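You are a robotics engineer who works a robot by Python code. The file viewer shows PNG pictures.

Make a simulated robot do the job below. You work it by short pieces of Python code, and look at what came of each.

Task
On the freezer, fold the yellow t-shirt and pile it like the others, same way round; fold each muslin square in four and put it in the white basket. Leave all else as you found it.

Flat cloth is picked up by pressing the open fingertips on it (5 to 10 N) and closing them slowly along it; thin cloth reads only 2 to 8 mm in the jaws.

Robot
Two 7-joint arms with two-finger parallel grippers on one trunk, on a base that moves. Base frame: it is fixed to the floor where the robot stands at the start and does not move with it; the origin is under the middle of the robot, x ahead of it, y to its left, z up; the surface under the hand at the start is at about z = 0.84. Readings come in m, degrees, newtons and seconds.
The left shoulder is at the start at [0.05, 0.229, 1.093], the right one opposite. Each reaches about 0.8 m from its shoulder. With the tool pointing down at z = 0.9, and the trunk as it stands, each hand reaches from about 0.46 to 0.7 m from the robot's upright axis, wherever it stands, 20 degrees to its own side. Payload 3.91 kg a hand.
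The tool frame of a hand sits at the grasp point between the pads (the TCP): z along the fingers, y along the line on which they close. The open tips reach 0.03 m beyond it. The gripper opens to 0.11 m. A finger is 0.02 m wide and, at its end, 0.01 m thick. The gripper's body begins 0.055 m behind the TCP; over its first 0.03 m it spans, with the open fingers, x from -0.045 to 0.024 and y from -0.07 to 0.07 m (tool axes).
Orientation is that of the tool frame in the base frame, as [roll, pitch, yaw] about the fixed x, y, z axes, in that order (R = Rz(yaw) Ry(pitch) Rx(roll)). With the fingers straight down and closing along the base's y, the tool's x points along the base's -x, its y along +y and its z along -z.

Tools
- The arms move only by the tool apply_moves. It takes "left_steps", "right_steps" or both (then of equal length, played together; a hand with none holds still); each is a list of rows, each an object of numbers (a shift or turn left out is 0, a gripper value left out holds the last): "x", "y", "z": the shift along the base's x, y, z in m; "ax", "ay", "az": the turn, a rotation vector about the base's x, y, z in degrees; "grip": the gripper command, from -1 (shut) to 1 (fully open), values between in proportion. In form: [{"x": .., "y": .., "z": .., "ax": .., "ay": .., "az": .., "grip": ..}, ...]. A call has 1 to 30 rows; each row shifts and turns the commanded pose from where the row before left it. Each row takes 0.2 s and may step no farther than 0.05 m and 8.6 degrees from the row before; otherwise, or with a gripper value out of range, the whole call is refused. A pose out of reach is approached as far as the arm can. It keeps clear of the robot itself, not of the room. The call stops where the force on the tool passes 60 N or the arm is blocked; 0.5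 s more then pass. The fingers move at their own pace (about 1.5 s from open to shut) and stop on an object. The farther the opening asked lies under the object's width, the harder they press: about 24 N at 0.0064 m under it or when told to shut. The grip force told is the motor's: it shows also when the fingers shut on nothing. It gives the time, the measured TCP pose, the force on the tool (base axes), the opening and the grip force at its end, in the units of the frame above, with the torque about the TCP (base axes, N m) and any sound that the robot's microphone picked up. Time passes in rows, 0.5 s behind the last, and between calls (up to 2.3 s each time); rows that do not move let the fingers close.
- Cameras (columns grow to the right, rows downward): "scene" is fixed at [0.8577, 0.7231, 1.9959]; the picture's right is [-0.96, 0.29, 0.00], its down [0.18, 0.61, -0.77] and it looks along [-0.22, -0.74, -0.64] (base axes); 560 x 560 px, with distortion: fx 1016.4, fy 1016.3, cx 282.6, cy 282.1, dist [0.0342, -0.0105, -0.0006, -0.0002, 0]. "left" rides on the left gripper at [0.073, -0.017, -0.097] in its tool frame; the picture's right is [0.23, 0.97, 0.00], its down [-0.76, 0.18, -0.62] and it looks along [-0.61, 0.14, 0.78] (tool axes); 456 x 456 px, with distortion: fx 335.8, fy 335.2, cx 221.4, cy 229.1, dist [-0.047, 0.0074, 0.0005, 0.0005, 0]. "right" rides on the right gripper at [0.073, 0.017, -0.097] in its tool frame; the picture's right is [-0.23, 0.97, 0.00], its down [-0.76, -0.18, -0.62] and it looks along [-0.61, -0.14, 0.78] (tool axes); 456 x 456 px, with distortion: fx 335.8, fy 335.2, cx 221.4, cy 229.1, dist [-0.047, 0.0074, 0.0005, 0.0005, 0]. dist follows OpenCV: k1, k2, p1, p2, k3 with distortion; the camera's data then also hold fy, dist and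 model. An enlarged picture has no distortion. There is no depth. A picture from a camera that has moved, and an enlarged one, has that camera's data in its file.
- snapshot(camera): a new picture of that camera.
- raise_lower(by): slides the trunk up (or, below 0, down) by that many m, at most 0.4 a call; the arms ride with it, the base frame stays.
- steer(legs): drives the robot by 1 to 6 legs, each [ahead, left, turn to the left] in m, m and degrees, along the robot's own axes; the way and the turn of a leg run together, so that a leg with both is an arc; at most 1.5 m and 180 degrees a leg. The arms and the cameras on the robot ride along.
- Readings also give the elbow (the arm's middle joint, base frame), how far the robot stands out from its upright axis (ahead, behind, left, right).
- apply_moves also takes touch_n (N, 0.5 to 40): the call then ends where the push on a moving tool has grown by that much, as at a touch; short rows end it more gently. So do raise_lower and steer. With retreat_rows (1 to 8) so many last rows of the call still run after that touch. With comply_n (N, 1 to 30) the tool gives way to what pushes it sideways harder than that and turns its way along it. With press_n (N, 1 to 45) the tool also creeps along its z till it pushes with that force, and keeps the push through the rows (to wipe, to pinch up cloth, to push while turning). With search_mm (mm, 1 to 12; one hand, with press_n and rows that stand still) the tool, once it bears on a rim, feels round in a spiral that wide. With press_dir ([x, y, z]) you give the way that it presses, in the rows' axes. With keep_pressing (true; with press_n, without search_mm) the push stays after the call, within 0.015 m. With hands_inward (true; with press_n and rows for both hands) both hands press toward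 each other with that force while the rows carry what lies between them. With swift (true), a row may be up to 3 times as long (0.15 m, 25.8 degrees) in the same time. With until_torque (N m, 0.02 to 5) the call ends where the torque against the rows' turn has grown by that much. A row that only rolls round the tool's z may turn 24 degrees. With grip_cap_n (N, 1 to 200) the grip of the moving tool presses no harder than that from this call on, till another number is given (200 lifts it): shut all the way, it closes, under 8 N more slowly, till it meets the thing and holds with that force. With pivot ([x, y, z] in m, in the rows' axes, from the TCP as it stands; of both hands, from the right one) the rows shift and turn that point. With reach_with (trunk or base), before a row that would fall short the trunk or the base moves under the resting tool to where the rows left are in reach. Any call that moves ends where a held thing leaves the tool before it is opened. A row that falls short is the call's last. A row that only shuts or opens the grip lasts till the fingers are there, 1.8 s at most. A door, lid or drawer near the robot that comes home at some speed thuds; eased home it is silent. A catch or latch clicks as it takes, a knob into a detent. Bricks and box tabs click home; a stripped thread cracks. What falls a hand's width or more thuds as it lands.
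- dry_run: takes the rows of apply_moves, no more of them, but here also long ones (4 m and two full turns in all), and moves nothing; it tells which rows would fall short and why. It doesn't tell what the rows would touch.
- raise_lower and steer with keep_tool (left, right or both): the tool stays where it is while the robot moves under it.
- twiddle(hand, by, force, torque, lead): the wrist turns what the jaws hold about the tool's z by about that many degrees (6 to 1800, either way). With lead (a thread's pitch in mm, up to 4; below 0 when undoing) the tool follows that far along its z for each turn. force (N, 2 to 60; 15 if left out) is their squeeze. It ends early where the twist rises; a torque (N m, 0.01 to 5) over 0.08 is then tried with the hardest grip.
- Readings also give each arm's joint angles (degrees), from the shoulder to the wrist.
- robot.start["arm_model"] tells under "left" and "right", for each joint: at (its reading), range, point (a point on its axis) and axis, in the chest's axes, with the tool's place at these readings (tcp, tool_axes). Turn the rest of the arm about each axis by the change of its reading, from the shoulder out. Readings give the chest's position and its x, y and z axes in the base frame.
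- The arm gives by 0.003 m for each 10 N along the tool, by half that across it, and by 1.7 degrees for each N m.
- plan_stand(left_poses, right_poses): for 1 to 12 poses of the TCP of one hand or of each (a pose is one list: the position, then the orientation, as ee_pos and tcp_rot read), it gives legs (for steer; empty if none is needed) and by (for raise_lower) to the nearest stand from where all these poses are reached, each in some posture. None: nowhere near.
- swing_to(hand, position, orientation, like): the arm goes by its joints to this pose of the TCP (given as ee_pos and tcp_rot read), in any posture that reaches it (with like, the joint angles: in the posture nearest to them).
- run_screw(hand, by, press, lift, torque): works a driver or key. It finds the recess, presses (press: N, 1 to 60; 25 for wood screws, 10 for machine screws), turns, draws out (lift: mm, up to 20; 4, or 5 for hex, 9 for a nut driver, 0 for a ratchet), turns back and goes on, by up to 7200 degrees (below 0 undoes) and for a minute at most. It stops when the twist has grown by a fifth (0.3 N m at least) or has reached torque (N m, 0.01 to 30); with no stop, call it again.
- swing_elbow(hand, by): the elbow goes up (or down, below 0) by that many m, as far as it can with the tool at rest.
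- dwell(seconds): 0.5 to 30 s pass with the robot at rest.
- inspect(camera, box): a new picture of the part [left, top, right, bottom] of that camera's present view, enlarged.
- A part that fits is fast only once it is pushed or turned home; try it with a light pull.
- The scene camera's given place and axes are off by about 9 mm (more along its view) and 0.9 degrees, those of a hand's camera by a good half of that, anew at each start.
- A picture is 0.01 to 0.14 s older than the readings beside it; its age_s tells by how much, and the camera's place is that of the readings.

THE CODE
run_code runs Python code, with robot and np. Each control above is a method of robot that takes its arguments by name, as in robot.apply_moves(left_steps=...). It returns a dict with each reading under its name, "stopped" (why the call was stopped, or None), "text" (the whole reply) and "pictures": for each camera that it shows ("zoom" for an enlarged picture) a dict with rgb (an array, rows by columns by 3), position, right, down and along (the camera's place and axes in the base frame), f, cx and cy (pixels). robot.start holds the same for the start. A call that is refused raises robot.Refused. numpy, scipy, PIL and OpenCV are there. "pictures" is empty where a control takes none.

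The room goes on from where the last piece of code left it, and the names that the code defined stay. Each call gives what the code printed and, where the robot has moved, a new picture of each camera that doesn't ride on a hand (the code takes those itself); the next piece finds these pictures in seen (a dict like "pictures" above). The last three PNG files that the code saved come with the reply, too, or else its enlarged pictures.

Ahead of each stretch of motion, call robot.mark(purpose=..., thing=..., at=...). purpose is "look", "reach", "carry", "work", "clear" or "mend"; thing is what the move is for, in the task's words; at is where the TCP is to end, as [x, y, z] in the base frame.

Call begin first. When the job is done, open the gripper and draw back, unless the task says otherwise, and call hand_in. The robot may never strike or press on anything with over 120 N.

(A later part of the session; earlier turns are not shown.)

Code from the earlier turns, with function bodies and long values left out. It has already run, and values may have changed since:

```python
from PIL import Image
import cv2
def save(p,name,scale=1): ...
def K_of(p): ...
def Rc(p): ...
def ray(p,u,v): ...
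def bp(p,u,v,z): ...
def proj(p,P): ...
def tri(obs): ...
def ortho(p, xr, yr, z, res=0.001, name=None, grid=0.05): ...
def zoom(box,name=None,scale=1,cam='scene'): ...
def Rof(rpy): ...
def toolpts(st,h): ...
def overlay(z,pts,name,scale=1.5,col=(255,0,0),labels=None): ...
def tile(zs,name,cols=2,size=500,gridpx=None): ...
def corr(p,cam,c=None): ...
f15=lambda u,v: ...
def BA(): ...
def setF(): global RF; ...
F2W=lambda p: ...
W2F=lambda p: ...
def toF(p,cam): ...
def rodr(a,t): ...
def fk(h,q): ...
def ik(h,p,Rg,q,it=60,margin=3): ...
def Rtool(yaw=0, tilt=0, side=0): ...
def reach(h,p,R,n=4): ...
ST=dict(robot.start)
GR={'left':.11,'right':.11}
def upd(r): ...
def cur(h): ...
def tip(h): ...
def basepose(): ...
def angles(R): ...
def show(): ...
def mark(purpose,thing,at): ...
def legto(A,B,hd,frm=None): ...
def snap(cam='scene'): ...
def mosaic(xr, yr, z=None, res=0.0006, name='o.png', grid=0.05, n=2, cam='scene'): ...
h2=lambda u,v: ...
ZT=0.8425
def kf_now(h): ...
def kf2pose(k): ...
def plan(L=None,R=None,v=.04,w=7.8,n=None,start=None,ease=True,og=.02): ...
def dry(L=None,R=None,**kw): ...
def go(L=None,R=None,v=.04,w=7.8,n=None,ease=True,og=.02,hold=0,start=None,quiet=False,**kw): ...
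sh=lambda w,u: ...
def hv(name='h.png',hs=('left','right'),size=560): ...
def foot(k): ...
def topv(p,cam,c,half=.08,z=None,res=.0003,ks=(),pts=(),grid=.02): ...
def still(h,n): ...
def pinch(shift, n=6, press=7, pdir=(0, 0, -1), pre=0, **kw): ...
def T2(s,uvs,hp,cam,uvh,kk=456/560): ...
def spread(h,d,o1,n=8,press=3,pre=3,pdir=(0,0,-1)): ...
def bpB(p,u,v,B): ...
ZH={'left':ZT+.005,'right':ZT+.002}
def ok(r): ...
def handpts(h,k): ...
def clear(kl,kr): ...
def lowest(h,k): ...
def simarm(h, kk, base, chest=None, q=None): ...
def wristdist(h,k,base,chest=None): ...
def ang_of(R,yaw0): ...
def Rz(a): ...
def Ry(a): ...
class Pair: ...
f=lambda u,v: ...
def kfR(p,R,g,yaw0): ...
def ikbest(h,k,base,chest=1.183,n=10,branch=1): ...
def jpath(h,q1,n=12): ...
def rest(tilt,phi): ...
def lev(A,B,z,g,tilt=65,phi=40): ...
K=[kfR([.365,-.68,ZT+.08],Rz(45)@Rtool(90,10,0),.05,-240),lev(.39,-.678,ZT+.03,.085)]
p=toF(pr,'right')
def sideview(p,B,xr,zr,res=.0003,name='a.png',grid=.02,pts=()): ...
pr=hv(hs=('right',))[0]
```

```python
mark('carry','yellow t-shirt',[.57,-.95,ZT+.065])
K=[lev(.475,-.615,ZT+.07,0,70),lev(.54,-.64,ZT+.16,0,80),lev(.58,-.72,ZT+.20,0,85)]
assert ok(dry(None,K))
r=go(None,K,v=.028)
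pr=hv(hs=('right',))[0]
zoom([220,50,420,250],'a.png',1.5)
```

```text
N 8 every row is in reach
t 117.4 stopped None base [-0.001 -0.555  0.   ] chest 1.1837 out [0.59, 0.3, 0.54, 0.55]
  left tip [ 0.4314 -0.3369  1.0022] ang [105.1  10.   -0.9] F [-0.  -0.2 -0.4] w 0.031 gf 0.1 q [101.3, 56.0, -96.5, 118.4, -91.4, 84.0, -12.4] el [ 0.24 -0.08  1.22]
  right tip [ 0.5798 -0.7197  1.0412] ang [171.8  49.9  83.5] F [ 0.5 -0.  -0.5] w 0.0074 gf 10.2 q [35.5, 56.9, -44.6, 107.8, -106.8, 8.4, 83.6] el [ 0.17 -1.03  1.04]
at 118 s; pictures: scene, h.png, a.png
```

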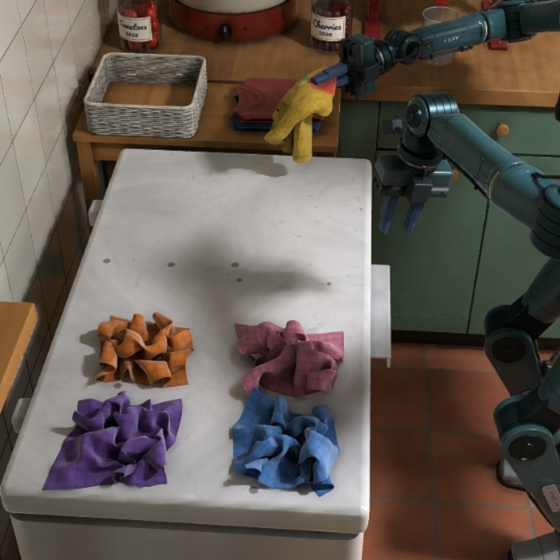

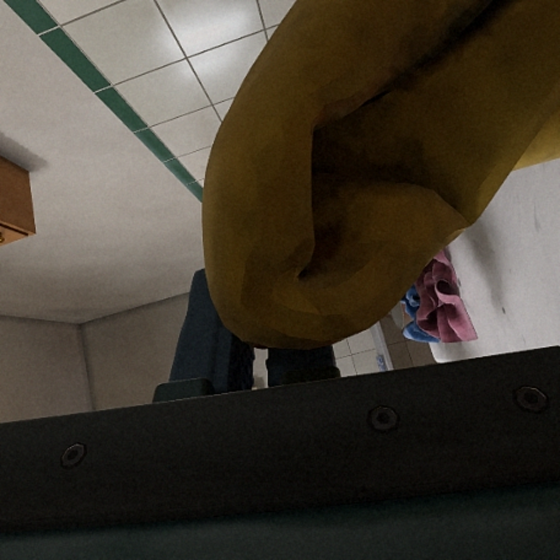

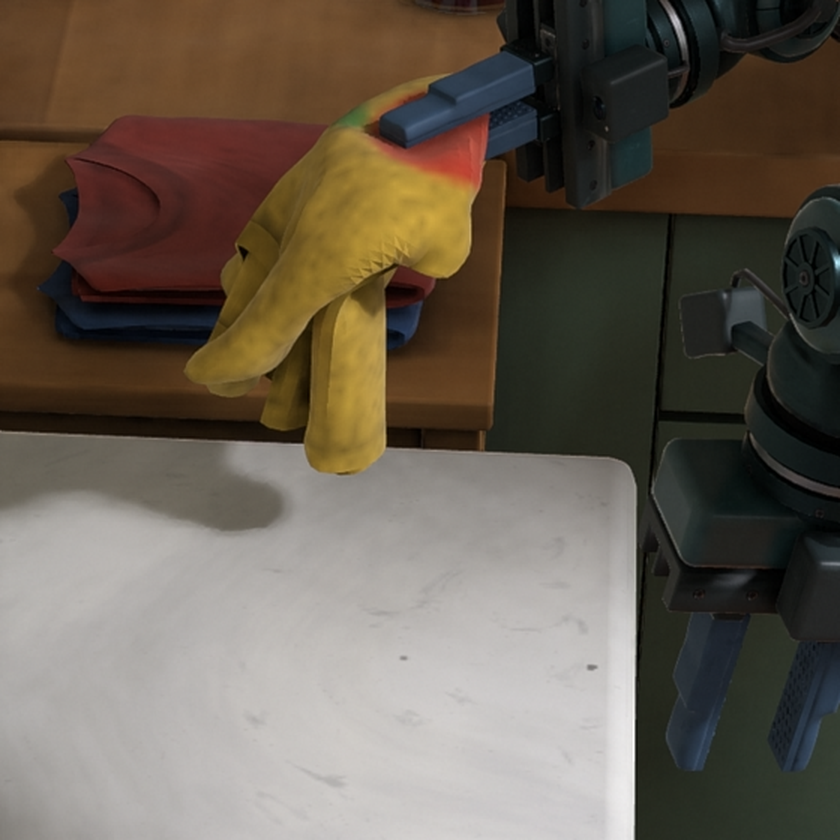

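```python
sz=toF(zoom([220,50,420,250]),'scene')
for B in(-.655,-.67,-.69): print(B,(bpB(sz,*f15(345,472),B)-[0,0,ZT]).round(3),(bpB(sz,*f15(187,372),B)-[0,0,ZT]).round(3))
print((bpB(sz,*f15(285,428),-.79)-[0,0,ZT]).round(3),(bpB(sz,*f15(385,135),-.72)-[0,0,ZT]).round(3))
pl=snap('left');save(pl,'b.png',1.5)
```

```text
-0.655 [ 0.598 -0.655  0.065] [ 0.671 -0.655  0.115]
-0.67 [ 0.599 -0.67   0.056] [ 0.672 -0.67   0.106]
-0.69 [ 0.6   -0.69   0.042] [ 0.674 -0.69   0.093]
[ 0.633 -0.79   0.   ] [ 0.587 -0.72   0.203]
at 119 s; pictures: b.png
```

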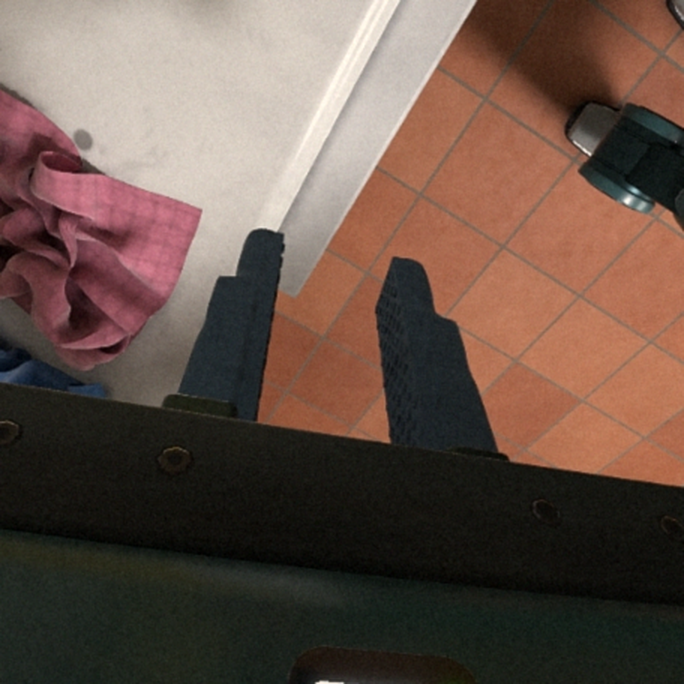

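```python
K=[lev(.64,-.82,ZT+.222,0,85),lev(.712,-.925,ZT+.218,0,85),lev(.705,-.932,ZT+.192,0,85),lev(.668,-.932,ZT+.168,0,82),lev(.635,-.932,ZT+.14,0,78)]
assert ok(dry(None,K+[lev(.608,-.932,ZT+.10,0,73),lev(.597,-.932,ZT+.062,0,68)]))
r=go(None,K,v=.025)
pr=hv(hs=('right',))[0]
zoom([200,10,360,170],'a.png',1.5)
```

```text
N 13 every row is in reach
t 122.8 stopped None base [-0.001 -0.555  0.1  ] chest 1.1836 out [0.64, 0.3, 0.54, 0.58]
  left tip [ 0.4313 -0.3368  1.0022] ang [105.1   9.9  -1. ] F [-0.2  0.  -0.2] w 0.031 gf 0.1 q [101.3, 56.0, -96.5, 118.4, -91.4, 84.0, -12.4] el [ 0.24 -0.08  1.22]
  right tip [ 0.6347 -0.9315  0.9837] ang [161.6  48.4  76.2] F [ 0.4 -0.  -0.4] w 0.0074 gf 9.4 q [32.9, 50.5, -20.3, 64.2, -50.4, 49.5, 17.7] el [ 0.17 -1.02  1.02]
at 123 s; pictures: scene, h.png, a.png
```

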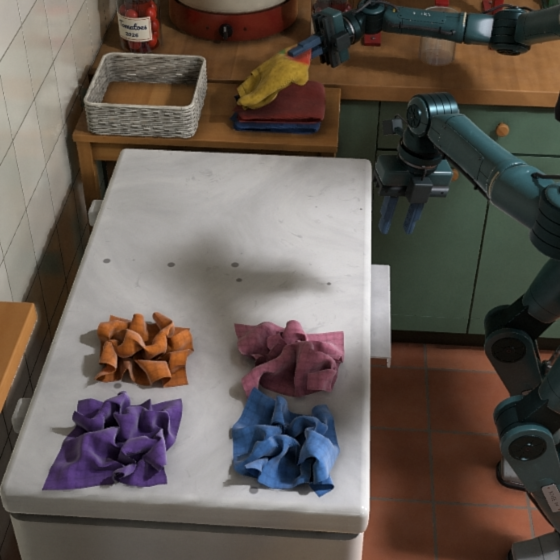

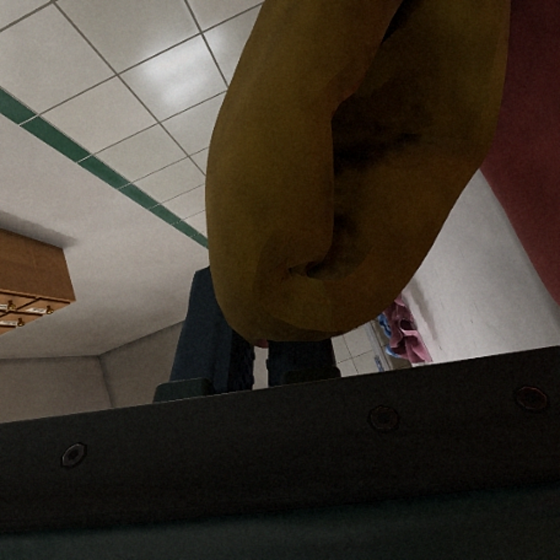

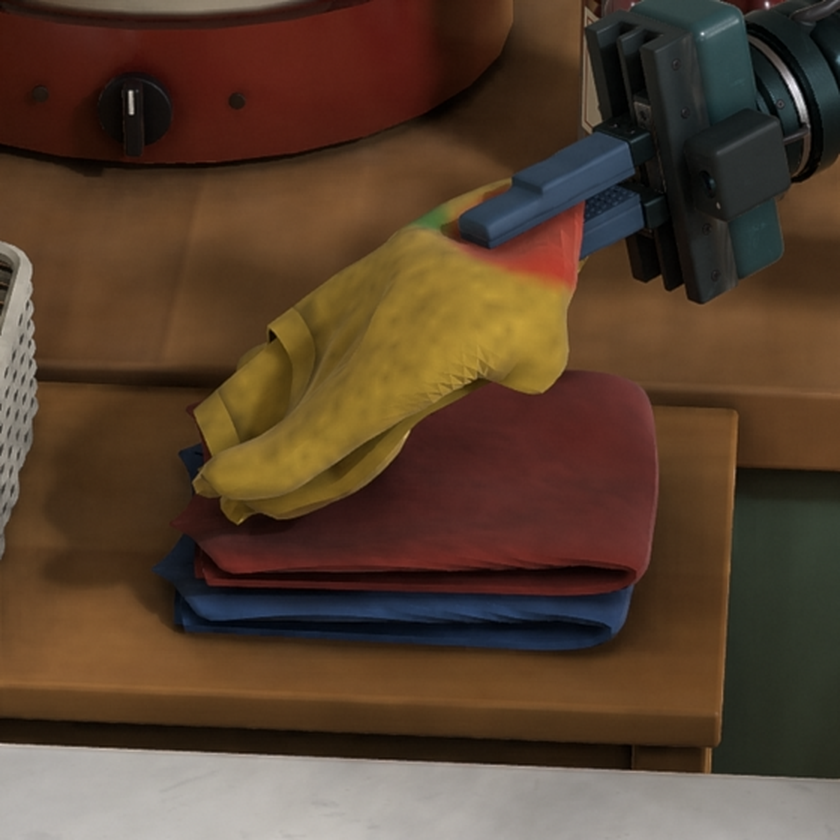

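```python
K=[lev(.609,-.931,ZT+.102,0,74),lev(.597,-.930,ZT+.060,0,70)]
r=go(None,K,v=.022)
pr=hv(hs=('right',))[0]
zoom([210,30,360,170],'a.png',1.5)
```

```text
t 124.8 stopped None base [-0.001 -0.555  0.   ] chest 1.1836 out [0.61, 0.3, 0.54, 0.57]
  left tip [ 0.4313 -0.3368  1.0023] ang [105.1  10.   -0.9] F [-0.2 -0.1 -0.2] w 0.031 gf 0.1 q [101.3, 56.0, -96.5, 118.4, -91.4, 84.0, -12.4] el [ 0.24 -0.08  1.22]
  right tip [ 0.5972 -0.9308  0.9014] ang [150.6  46.1  68.1] F [0.5 0.2 0.6] w 0.0074 gf 9.7 q [23.9, 51.2, -20.9, 65.1, -48.8, 48.7, 16.7] el [ 0.15 -1.02  1.01]
at 125 s; pictures: scene, h.png, a.png
```

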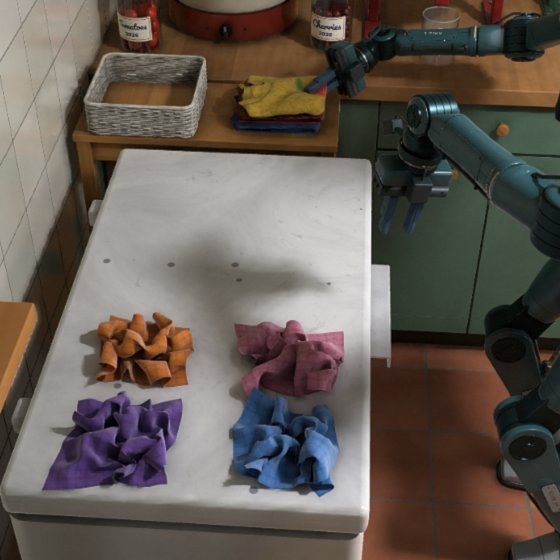

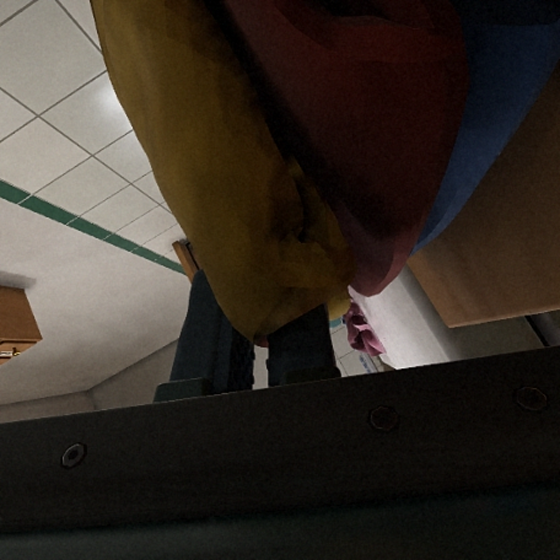

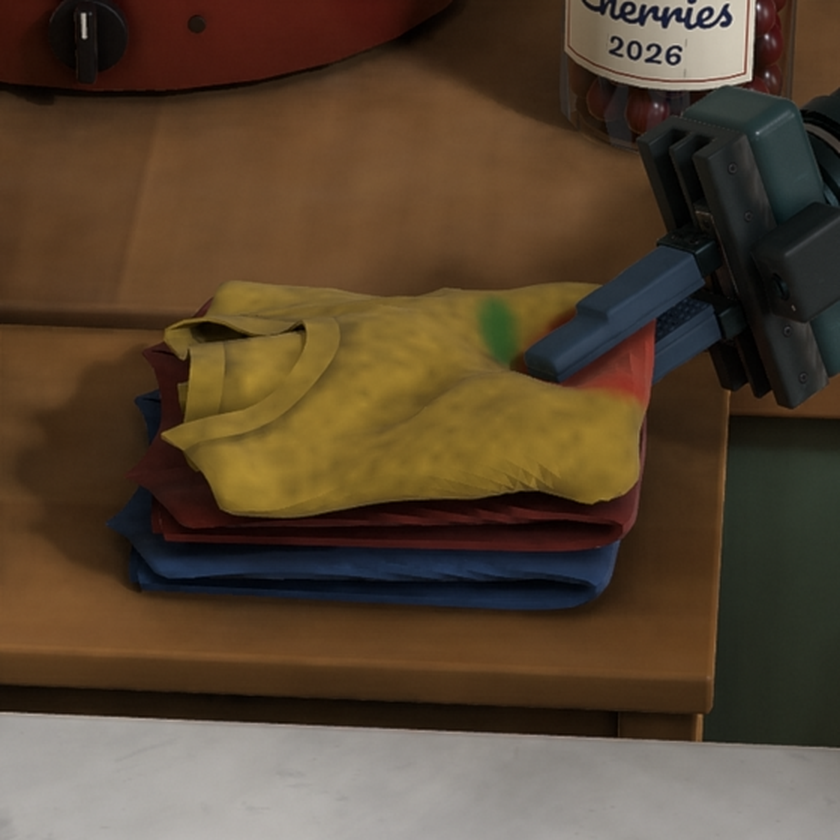

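```python
mark('clear','yellow t-shirt',[.47,-.95,ZT+.14])
c=np.array([np.cos(np.radians(66)),0,np.sin(np.radians(66))]);p0=np.array([.600,-.930,ZT+.063])
p1=p0+c*.02
r=go(None,[lev(*p1,.047,66)],og=.014,hold=1,quiet=True)
r=go(None,[lev(p1[0]-.048,p1[1]-.012,p1[2]+.004,.05,64),lev(.49,-.92,ZT+.13,.05,55)],v=.045,ease=False)
zoom([210,30,360,170],'a.png',1.5)
```

```text
t 127.6 stopped None base [-0.001 -0.555  0.1  ] chest 1.1825 out [0.52, 0.3, 0.54, 0.59]
  left tip [ 0.4313 -0.3369  1.0023] ang [105.1  10.   -0.9] F [-0.1  0.4 -0.7] w 0.031 gf 0.1 q [101.5, 56.0, -96.4, 118.4, -91.2, 84.2, -12.5] el [ 0.24 -0.08  1.22]
  right tip [ 0.4903 -0.9199  0.9726] ang [132.8  38.9  55.9] F [ 0.3  0.  -0.2] w 0.0504 gf 0.1 q [-10.5, 83.8, -4.7, 98.7, -33.6, 36.0, 36.4] el [ 0.06 -1.09  1.14]
at 128 s; pictures: scene, a.png
```

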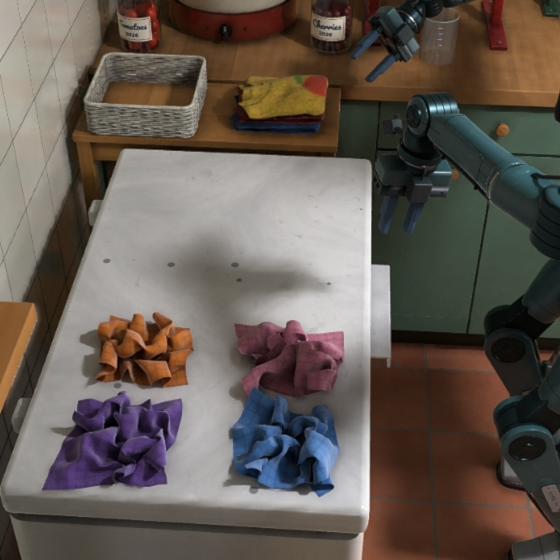

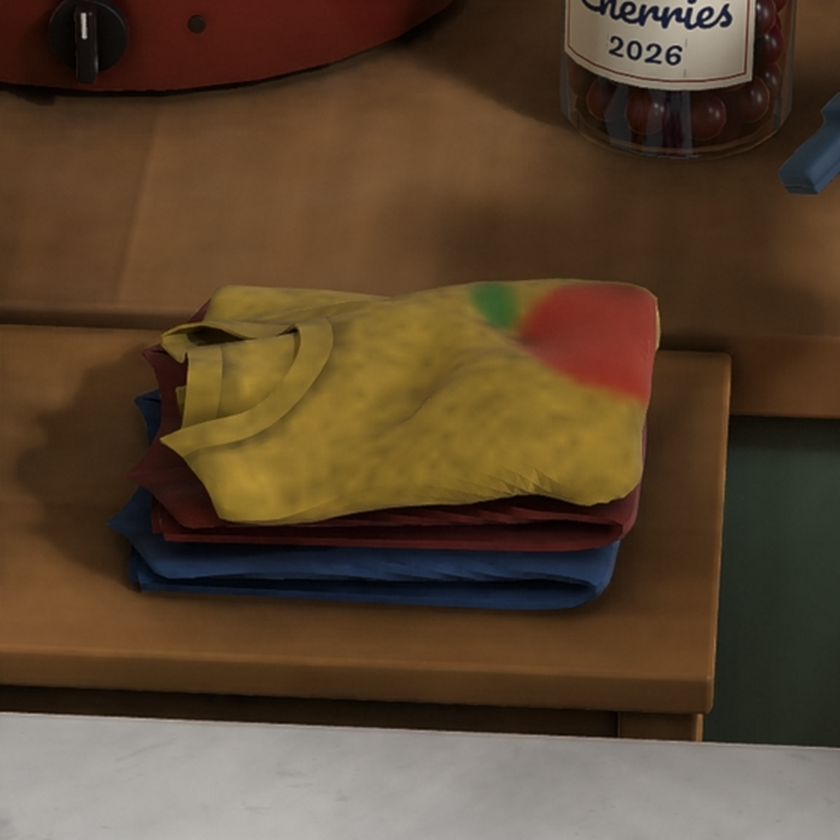

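```python
zpk=zoom([228,300,352,424],'a.png',1.6)
zs=[zoom([85,295,205,415]),zoom([35,370,195,530]),zoom([220,380,350,510])]
tile(zs,'b.png',cols=2,size=640)
q,im=mosaic((0.46,0.96),(-0.32,0.14),ZT+.002,res=.0005,grid=.05)
```

```text
at 128 s; pictures: a.png, b.png, o.png
```

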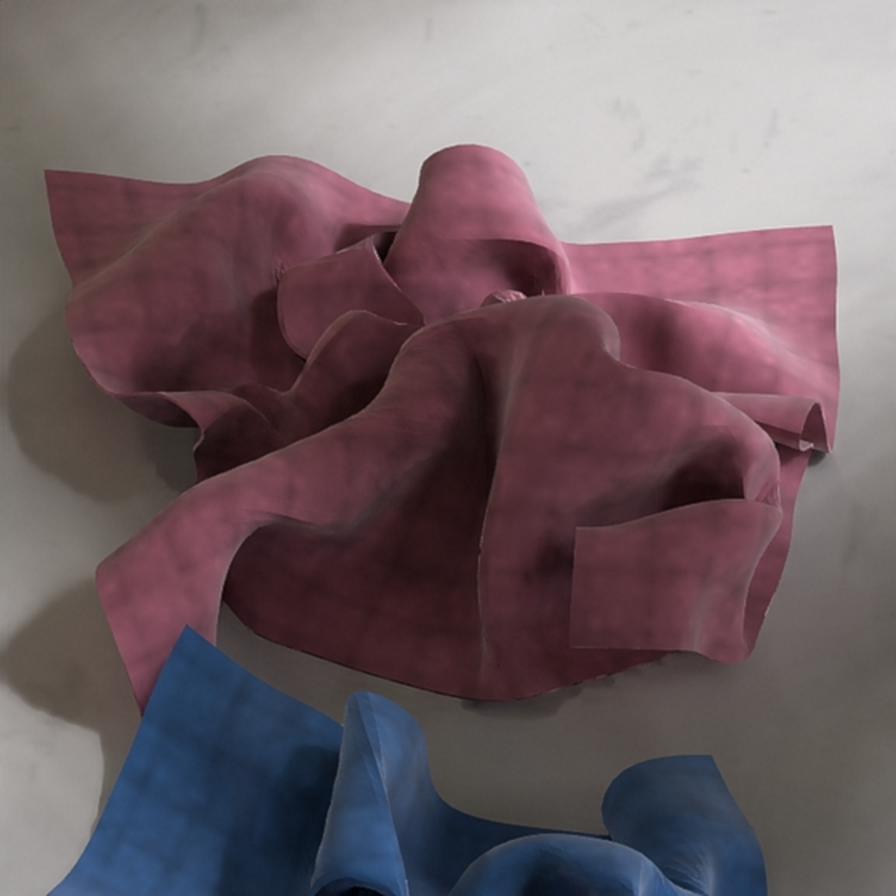

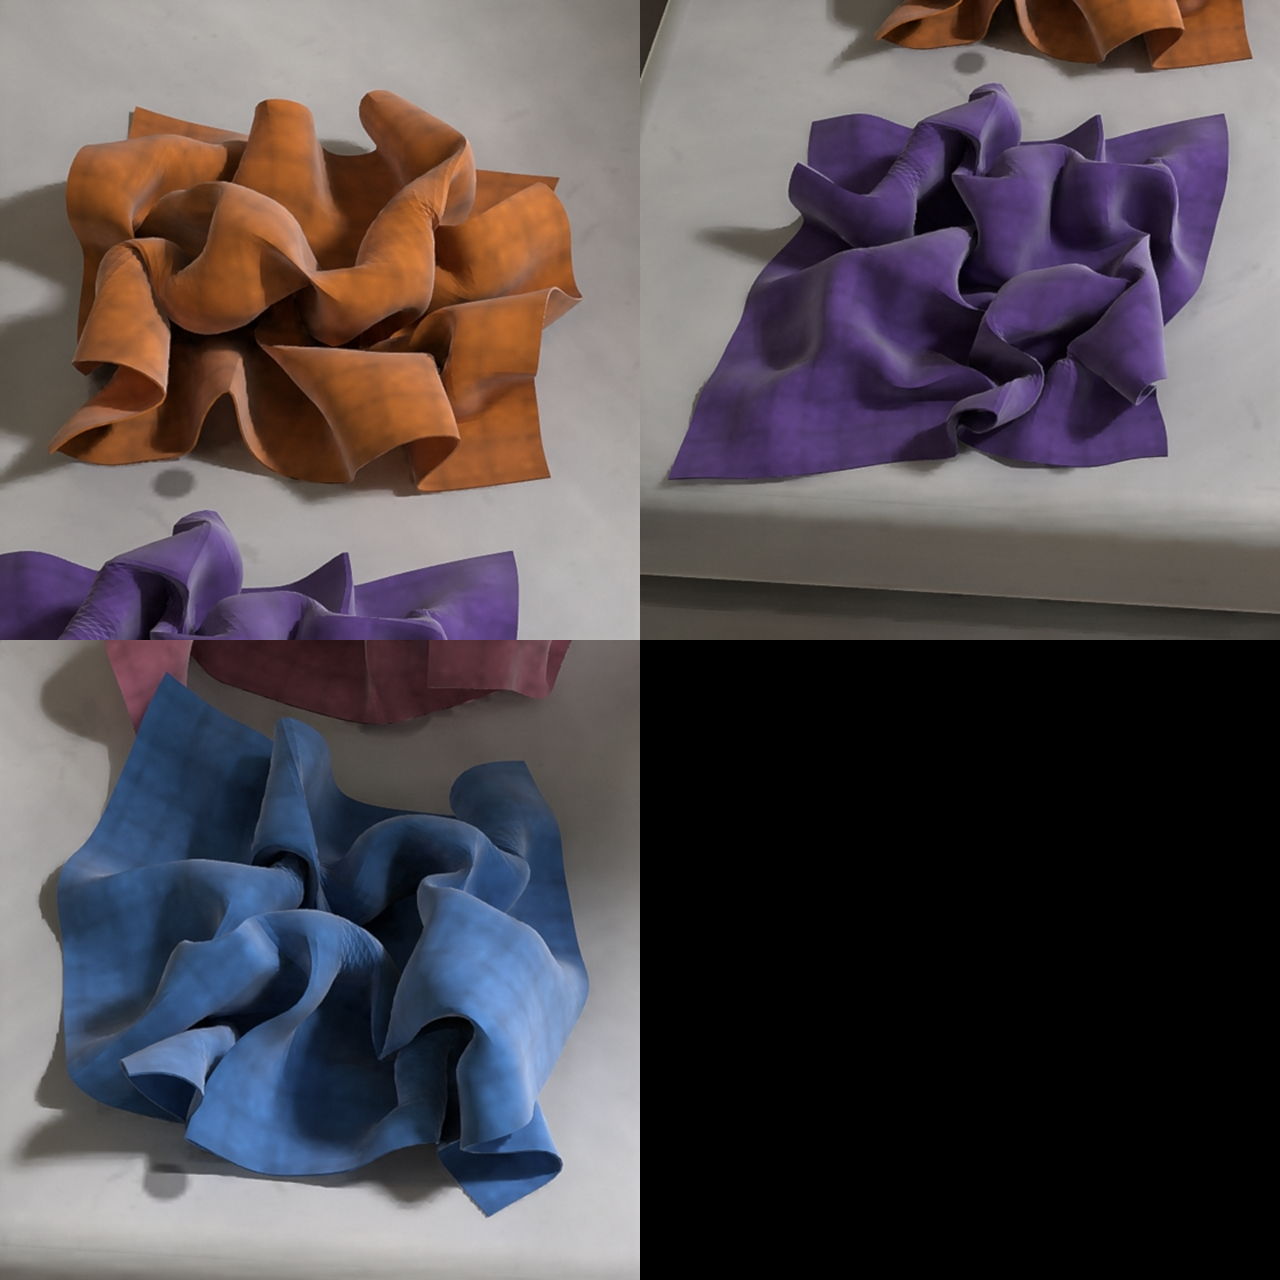

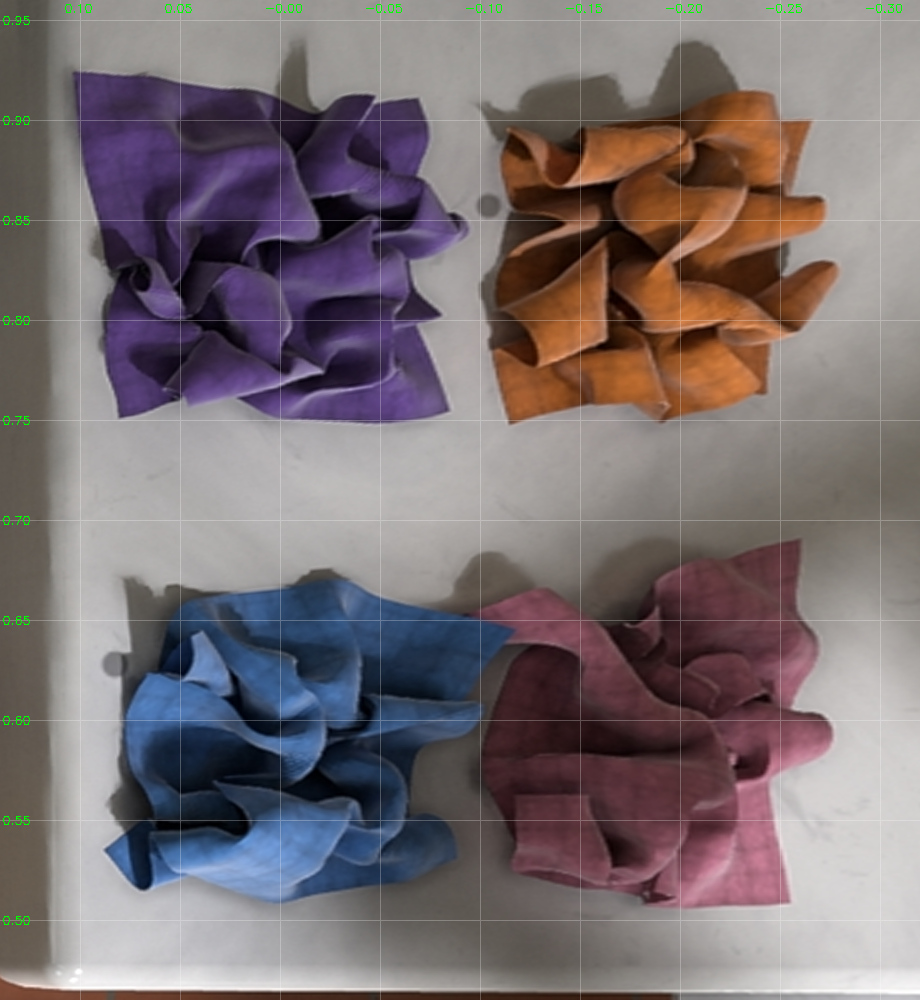

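```python
mark('reach','pink muslin square',[.678,-.24,ZT+.03])
K=[[.52,-.78,ZT+.19,-150,20,15,.04],[.54,-.72,ZT+.19,-100,5,0,.03]]
assert ok(dry(None,K))
r=go(None,K,grip_cap_n=200)
prb=snap('right');save(prb,'a.png',2)
zoom([60,30,350,170],'b.png',1.8)
upd(robot.steer(legs=[legto(0.15,-0.35,8)])); show(); assert not ST['stopped']
```

```text
N 22 every row is in reach
t 132.7 stopped None base [-0.001 -0.555  0.   ] chest 1.1839 out [0.59, 0.3, 0.54, 0.45]
  left tip [ 0.4315 -0.3369  1.0021] ang [105.1  10.   -0.9] F [-0.   0.1 -0.1] w 0.031 gf 0.0 q [101.3, 56.0, -96.6, 118.4, -91.5, 84.0, -12.4] el [ 0.24 -0.08  1.22]
  right tip [ 0.5401 -0.7196  1.0328] ang [-100.1    5.     0. ] F [ 0.3 -0.2 -0.2] w 0.0293 gf 0.0 q [86.3, 32.2, -71.9, 83.9, -98.9, 102.4, -30.3] el [ 0.32 -0.93  1.17]
t 134.9 stopped None base [ 0.15  -0.345  8.3  ] chest 1.184 out [0.59, 0.3, 0.54, 0.45]
  left tip [ 0.5466 -0.0707  1.0018] ang [113.4  10.    0.4] F [ 0.4  0.1 -0.1] w 0.031 gf 0.1 q [101.3, 56.0, -96.5, 118.4, -91.4, 84.0, -12.5] el [0.31 0.16 1.22]
  right tip [ 0.7079 -0.4341  1.0325] ang [-91.9   4.9   0.6] F [ 0.5  0.1 -0.1] w 0.0293 gf 0.1 q [86.3, 32.3, -71.9, 84.0, -98.9, 102.4, -30.1] el [ 0.52 -0.68  1.17]
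at 135 s; pictures: scene, a.png, b.png
```

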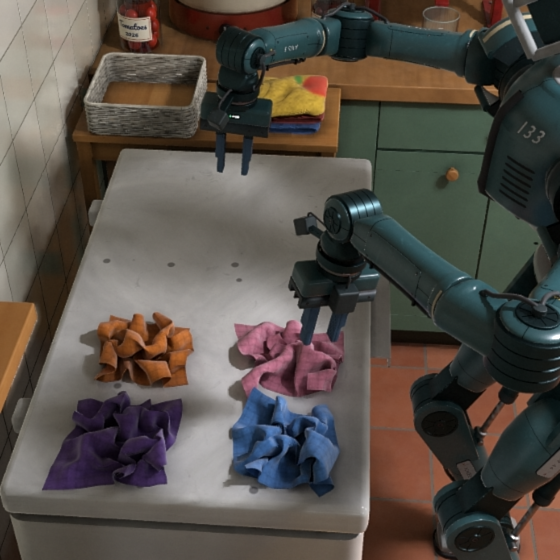

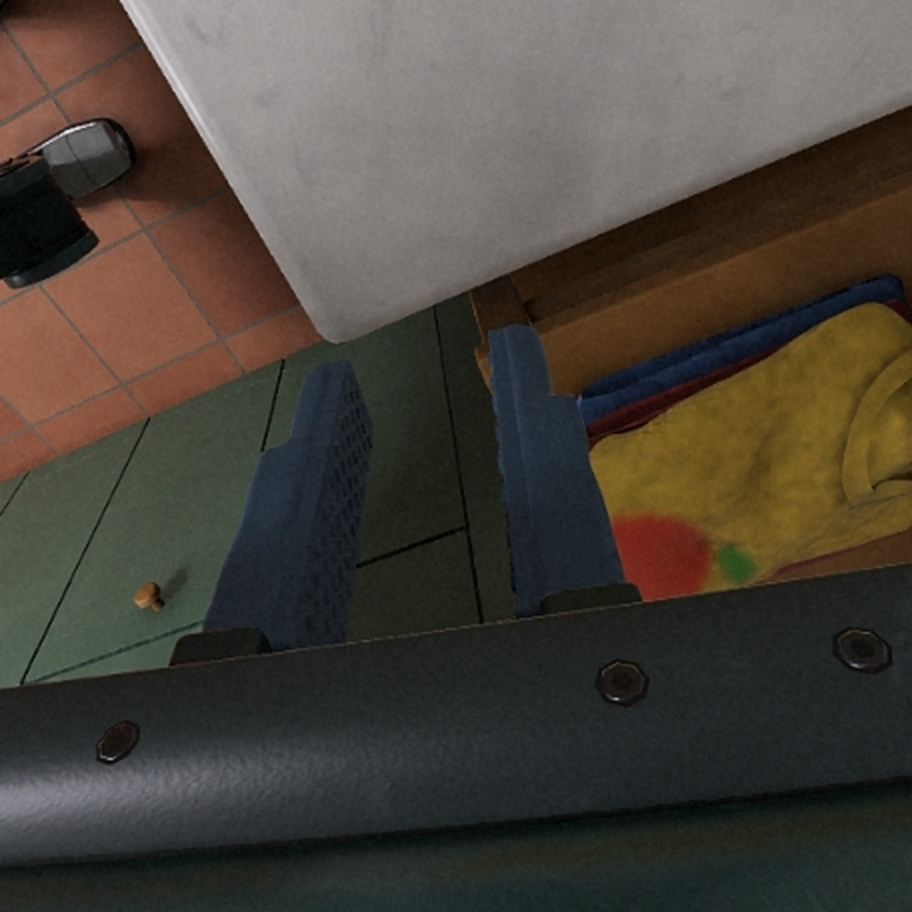

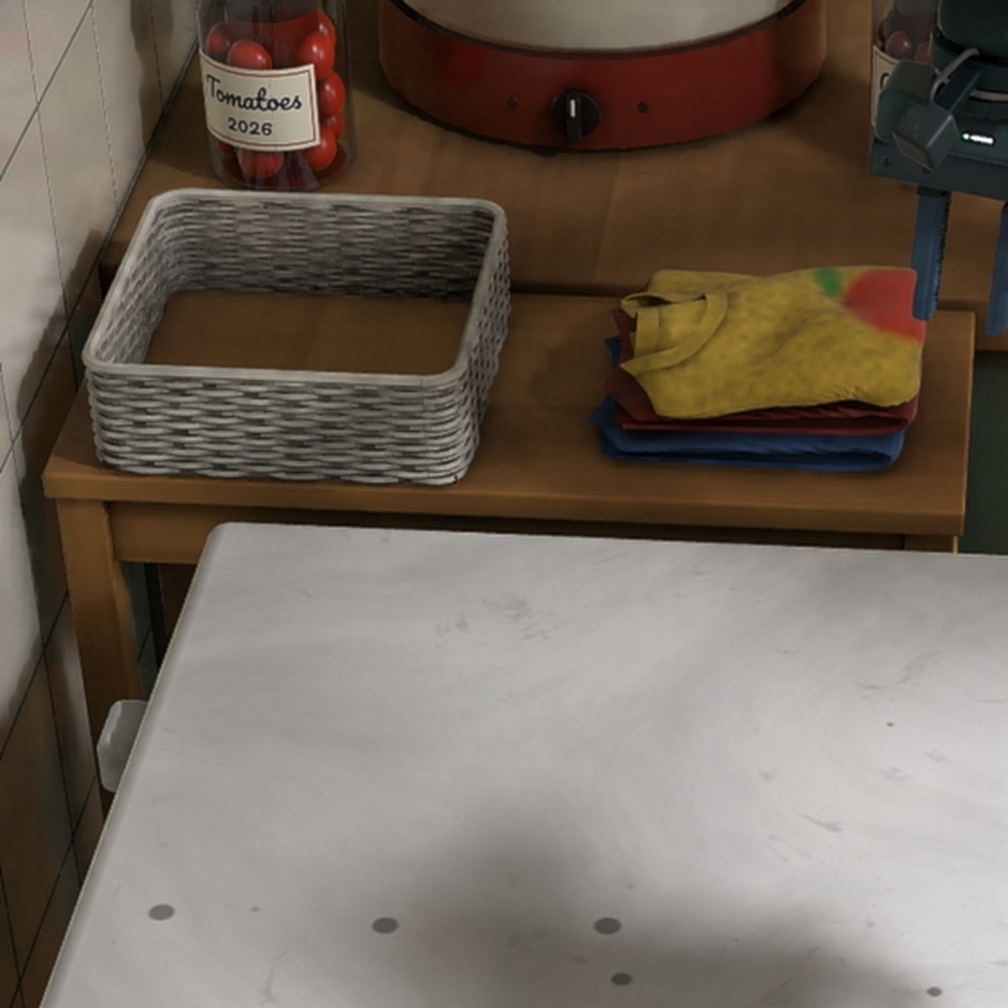

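```python
kl=[.526,-.234,ZH['left']+.04,180,28,0,.03];kr=[.674,-.239,ZH['right']+.04,-2,0,0,.03]
Ls=[[.52,-.19,ZT+.12,165,25,0,.03],kl];Rs=[[.69,-.29,ZT+.11,-20,0,0,.03],kr]
o,ks=plan(Ls,Rs);print(min(clear(a,b) for a,b in zip(ks['left'],ks['right'])))
assert ok(dry(Ls,Rs))
r=go(Ls,Rs)
def look2(kl,kr,dz=.002,half=.05):
    pl,pr=hv()
    tile([topv(pl,'left',kl,z=ZH['left']+dz,half=half,res=half/300,ks=[kl],grid=.01),topv(pr,'right',kr,z=ZH['right']+dz,half=half,res=half/300,ks=[kr],grid=.01)],'a.png',size=600)
    return pl,pr
pl,pr=look2(kl,kr)
```

```text
0.015566928612305977
N 13 every row is in reach
t 138.6 stopped None base [ 0.15  -0.346  8.3  ] chest 1.1819 out [0.58, 0.3, 0.43, 0.3]
  left tip [ 0.5259 -0.2329  0.8885] ang [179.8  27.9  -0.2] F [-0.   0.1 -0.2] w 0.031 gf 0.1 q [80.3, 30.4, -102.4, 128.6, -135.5, 83.8, 95.5] el [0.41 0.06 1.13]
  right tip [ 0.673  -0.2399  0.8842] ang [-2.  -0.3  0.2] F [0.2 0.1 0.1] w 0.0293 gf 0.0 q [78.1, -0.1, -84.5, 56.6, -102.6, 87.9, -113.4] el [ 0.53 -0.5   1.12]
at 139 s; pictures: scene, h.png, a.png
```

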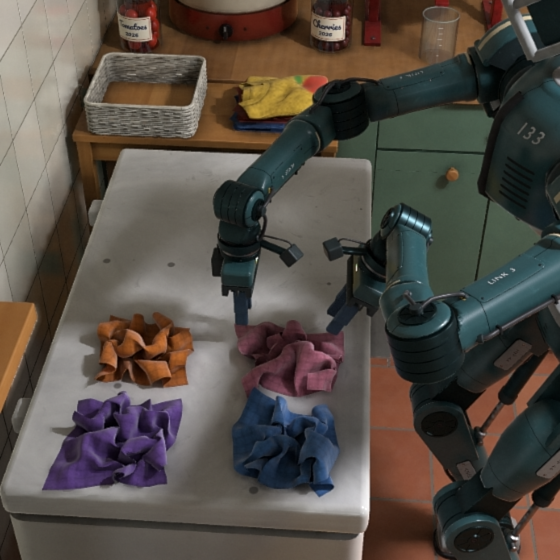

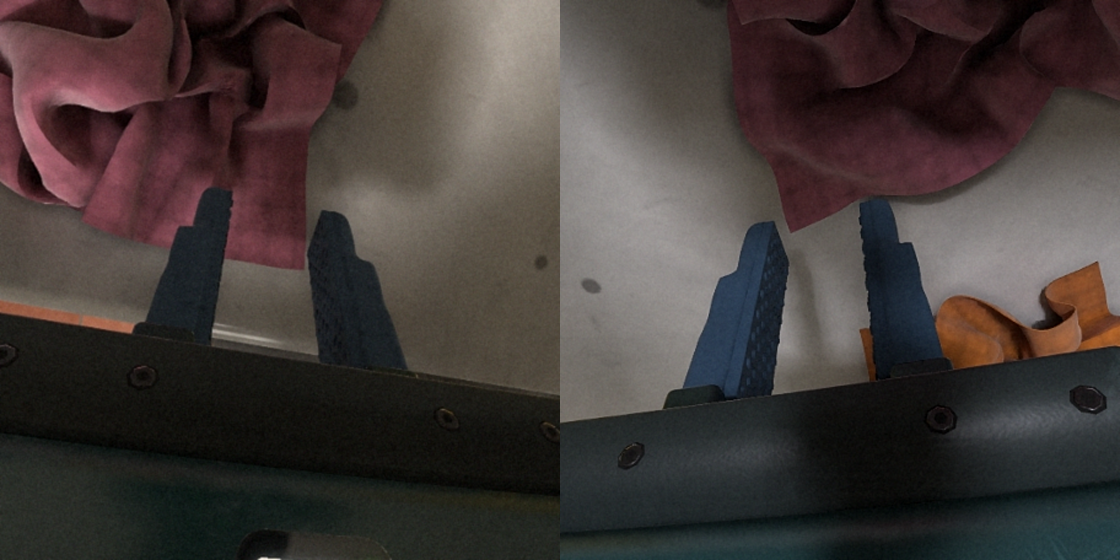

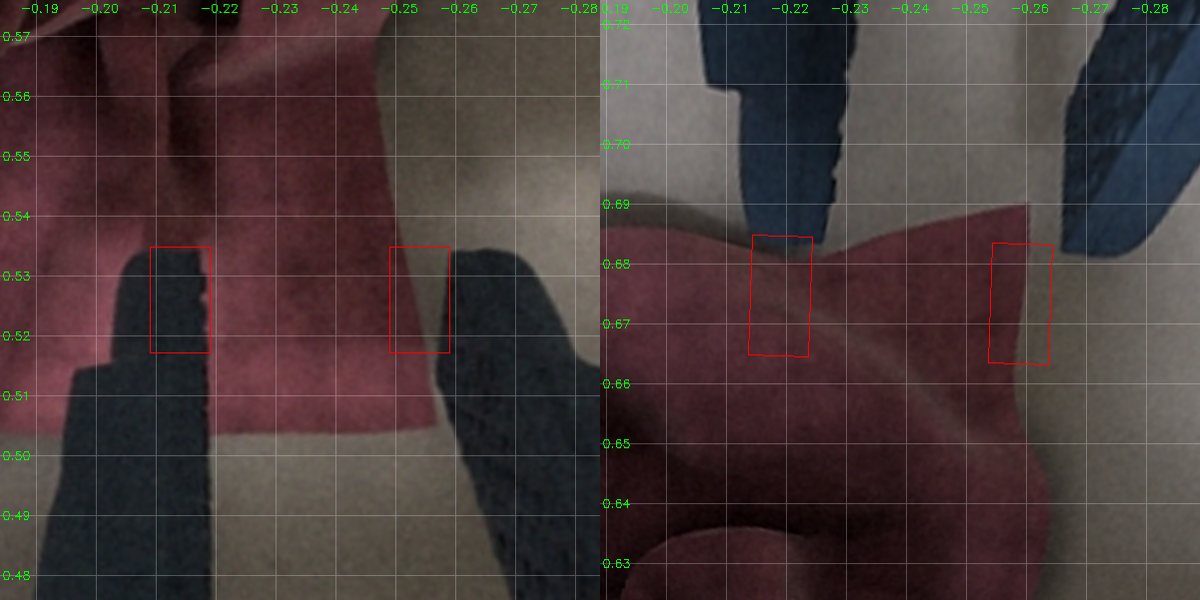

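```python
kl=[.521,-.2345,ZH['left']+.011,180,28,0,.031];kr=[.673,-.2385,ZH['right']+.006,-2,0,0,.031]
r=go([kl],[kr],v=.022,quiet=True)
mark('work','pink muslin square',[.673,-.2385,ZT+.032])
r=pinch({'left':(0,0),'right':(0,0)},n=5,pre=4,press=7)
hv('a.png')
P=Pair()
Ls,Rs=P.path([(P.M[0],P.M[1]-.02,P.M[2]+.05,-3,0)])
r=go(Ls,Rs,v=.025,grip_cap_n=20)
hv()
```

```text
t 143.0 stopped None base [ 0.15  -0.346  8.3  ] chest 1.1841 out [0.58, 0.3, 0.43, 0.3]
  left tip [ 0.521  -0.2356  0.8555] ang [-180.    28.4    0.3] F [-1.4  0.3  8.3] w 0.0016 gf 24.0 q [76.4, 29.0, -106.3, 126.3, -142.0, 82.2, 97.7] el [0.41 0.06 1.11]
  right tip [ 0.6736 -0.2379  0.846 ] ang [-1.9  0.2 -0.1] F [-0.3 -1.2  5.1] w 0.0022 gf 23.8 q [74.7, -1.9, -86.8, 52.6, -104.6, 83.7, -115.0] el [ 0.52 -0.49  1.1 ]
t 144.3 stopped None base [ 0.15  -0.346  8.3  ] chest 1.1843 out [0.58, 0.3, 0.42, 0.3]
  left tip [ 0.5206 -0.2511  0.9022] ang [176.5  28.   -1.5] F [ 0.   0.4 -0.3] w 0.0016 gf 24.5 q [80.8, 27.7, -100.8, 129.1, -133.9, 85.4, 94.4] el [0.42 0.05 1.13]
  right tip [ 0.673  -0.2627  0.8926] ang [-4.8  0.4  0.1] F [ 0.3  0.  -0.2] w 0.0022 gf 23.8 q [78.5, 4.9, -84.8, 63.3, -102.4, 88.4, -108.8] el [ 0.53 -0.53  1.12]
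at 144 s; pictures: scene, a.png, h.png
```

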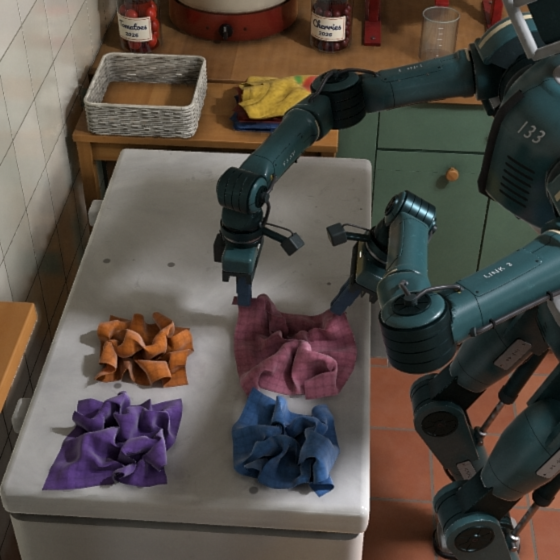

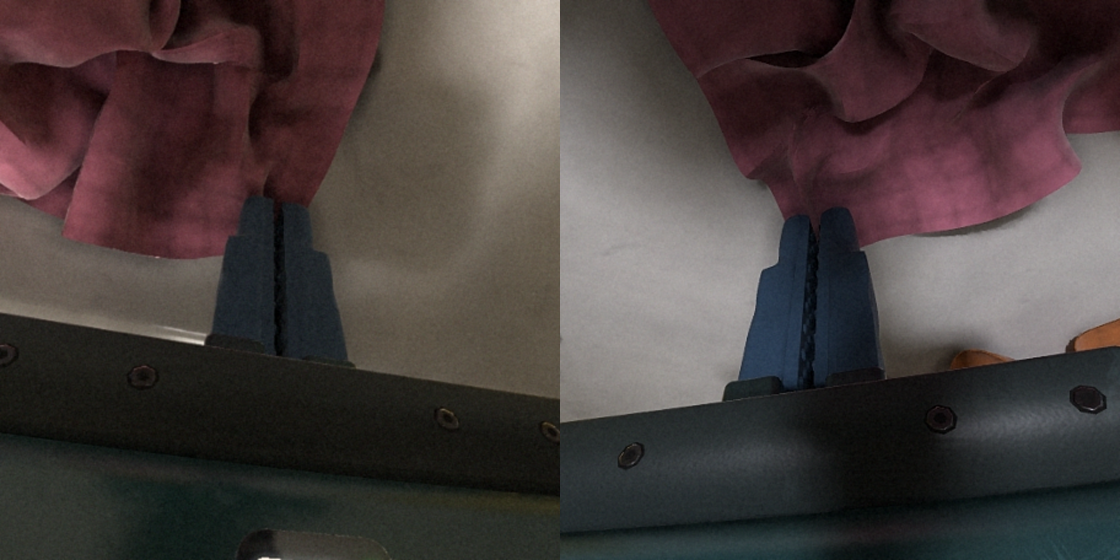

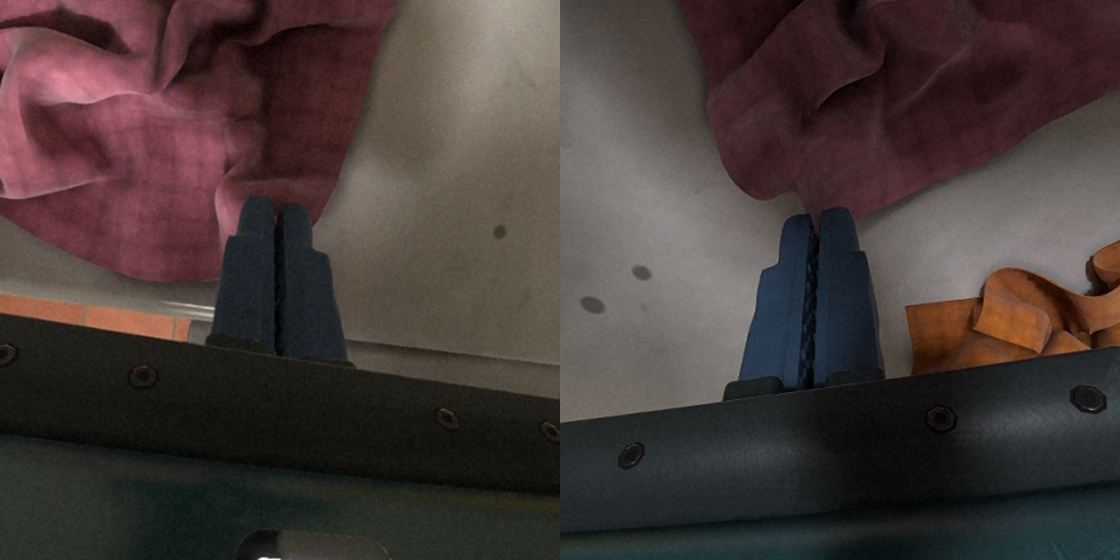

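```python
z0=P.M[2]
W=[(.60,-.31,z0+.16,-15,5,None,1.2),(.60,-.39,z0+.31,-45,15,None,1.42)]
Ls,Rs=P.path(W)
assert ok(dry(Ls,Rs))
r=go(Ls,Rs,v=.035)
print(np.linalg.norm(tip('left')-tip('right')))
zh=zoom([170,60,400,290],'a.png',1.7)
hv()
```

```text
N 10 every row is in reach
t 147.1 stopped None base [ 0.15  -0.346  8.3  ] chest 1.1849 out [0.54, 0.3, 0.42, 0.48]
  left tip [ 0.5247 -0.3128  1.166 ] ang [125.1  33.9 -23.6] F [ 0.2  0.3 -0.2] w 0.0016 gf 23.9 q [106.1, 28.3, -72.3, 127.2, -99.2, 82.3, 46.8] el [0.41 0.05 1.27]
  right tip [ 0.675 -0.467  1.156] ang [-47.2  14.7  -0.3] F [ 0.1  0.  -0.2] w 0.0022 gf 24.3 q [108.6, 40.5, -81.6, 95.0, -87.2, 102.6, -70.0] el [ 0.49 -0.72  1.27]
0.21551159786646643
at 148 s; pictures: scene, a.png, h.png
```

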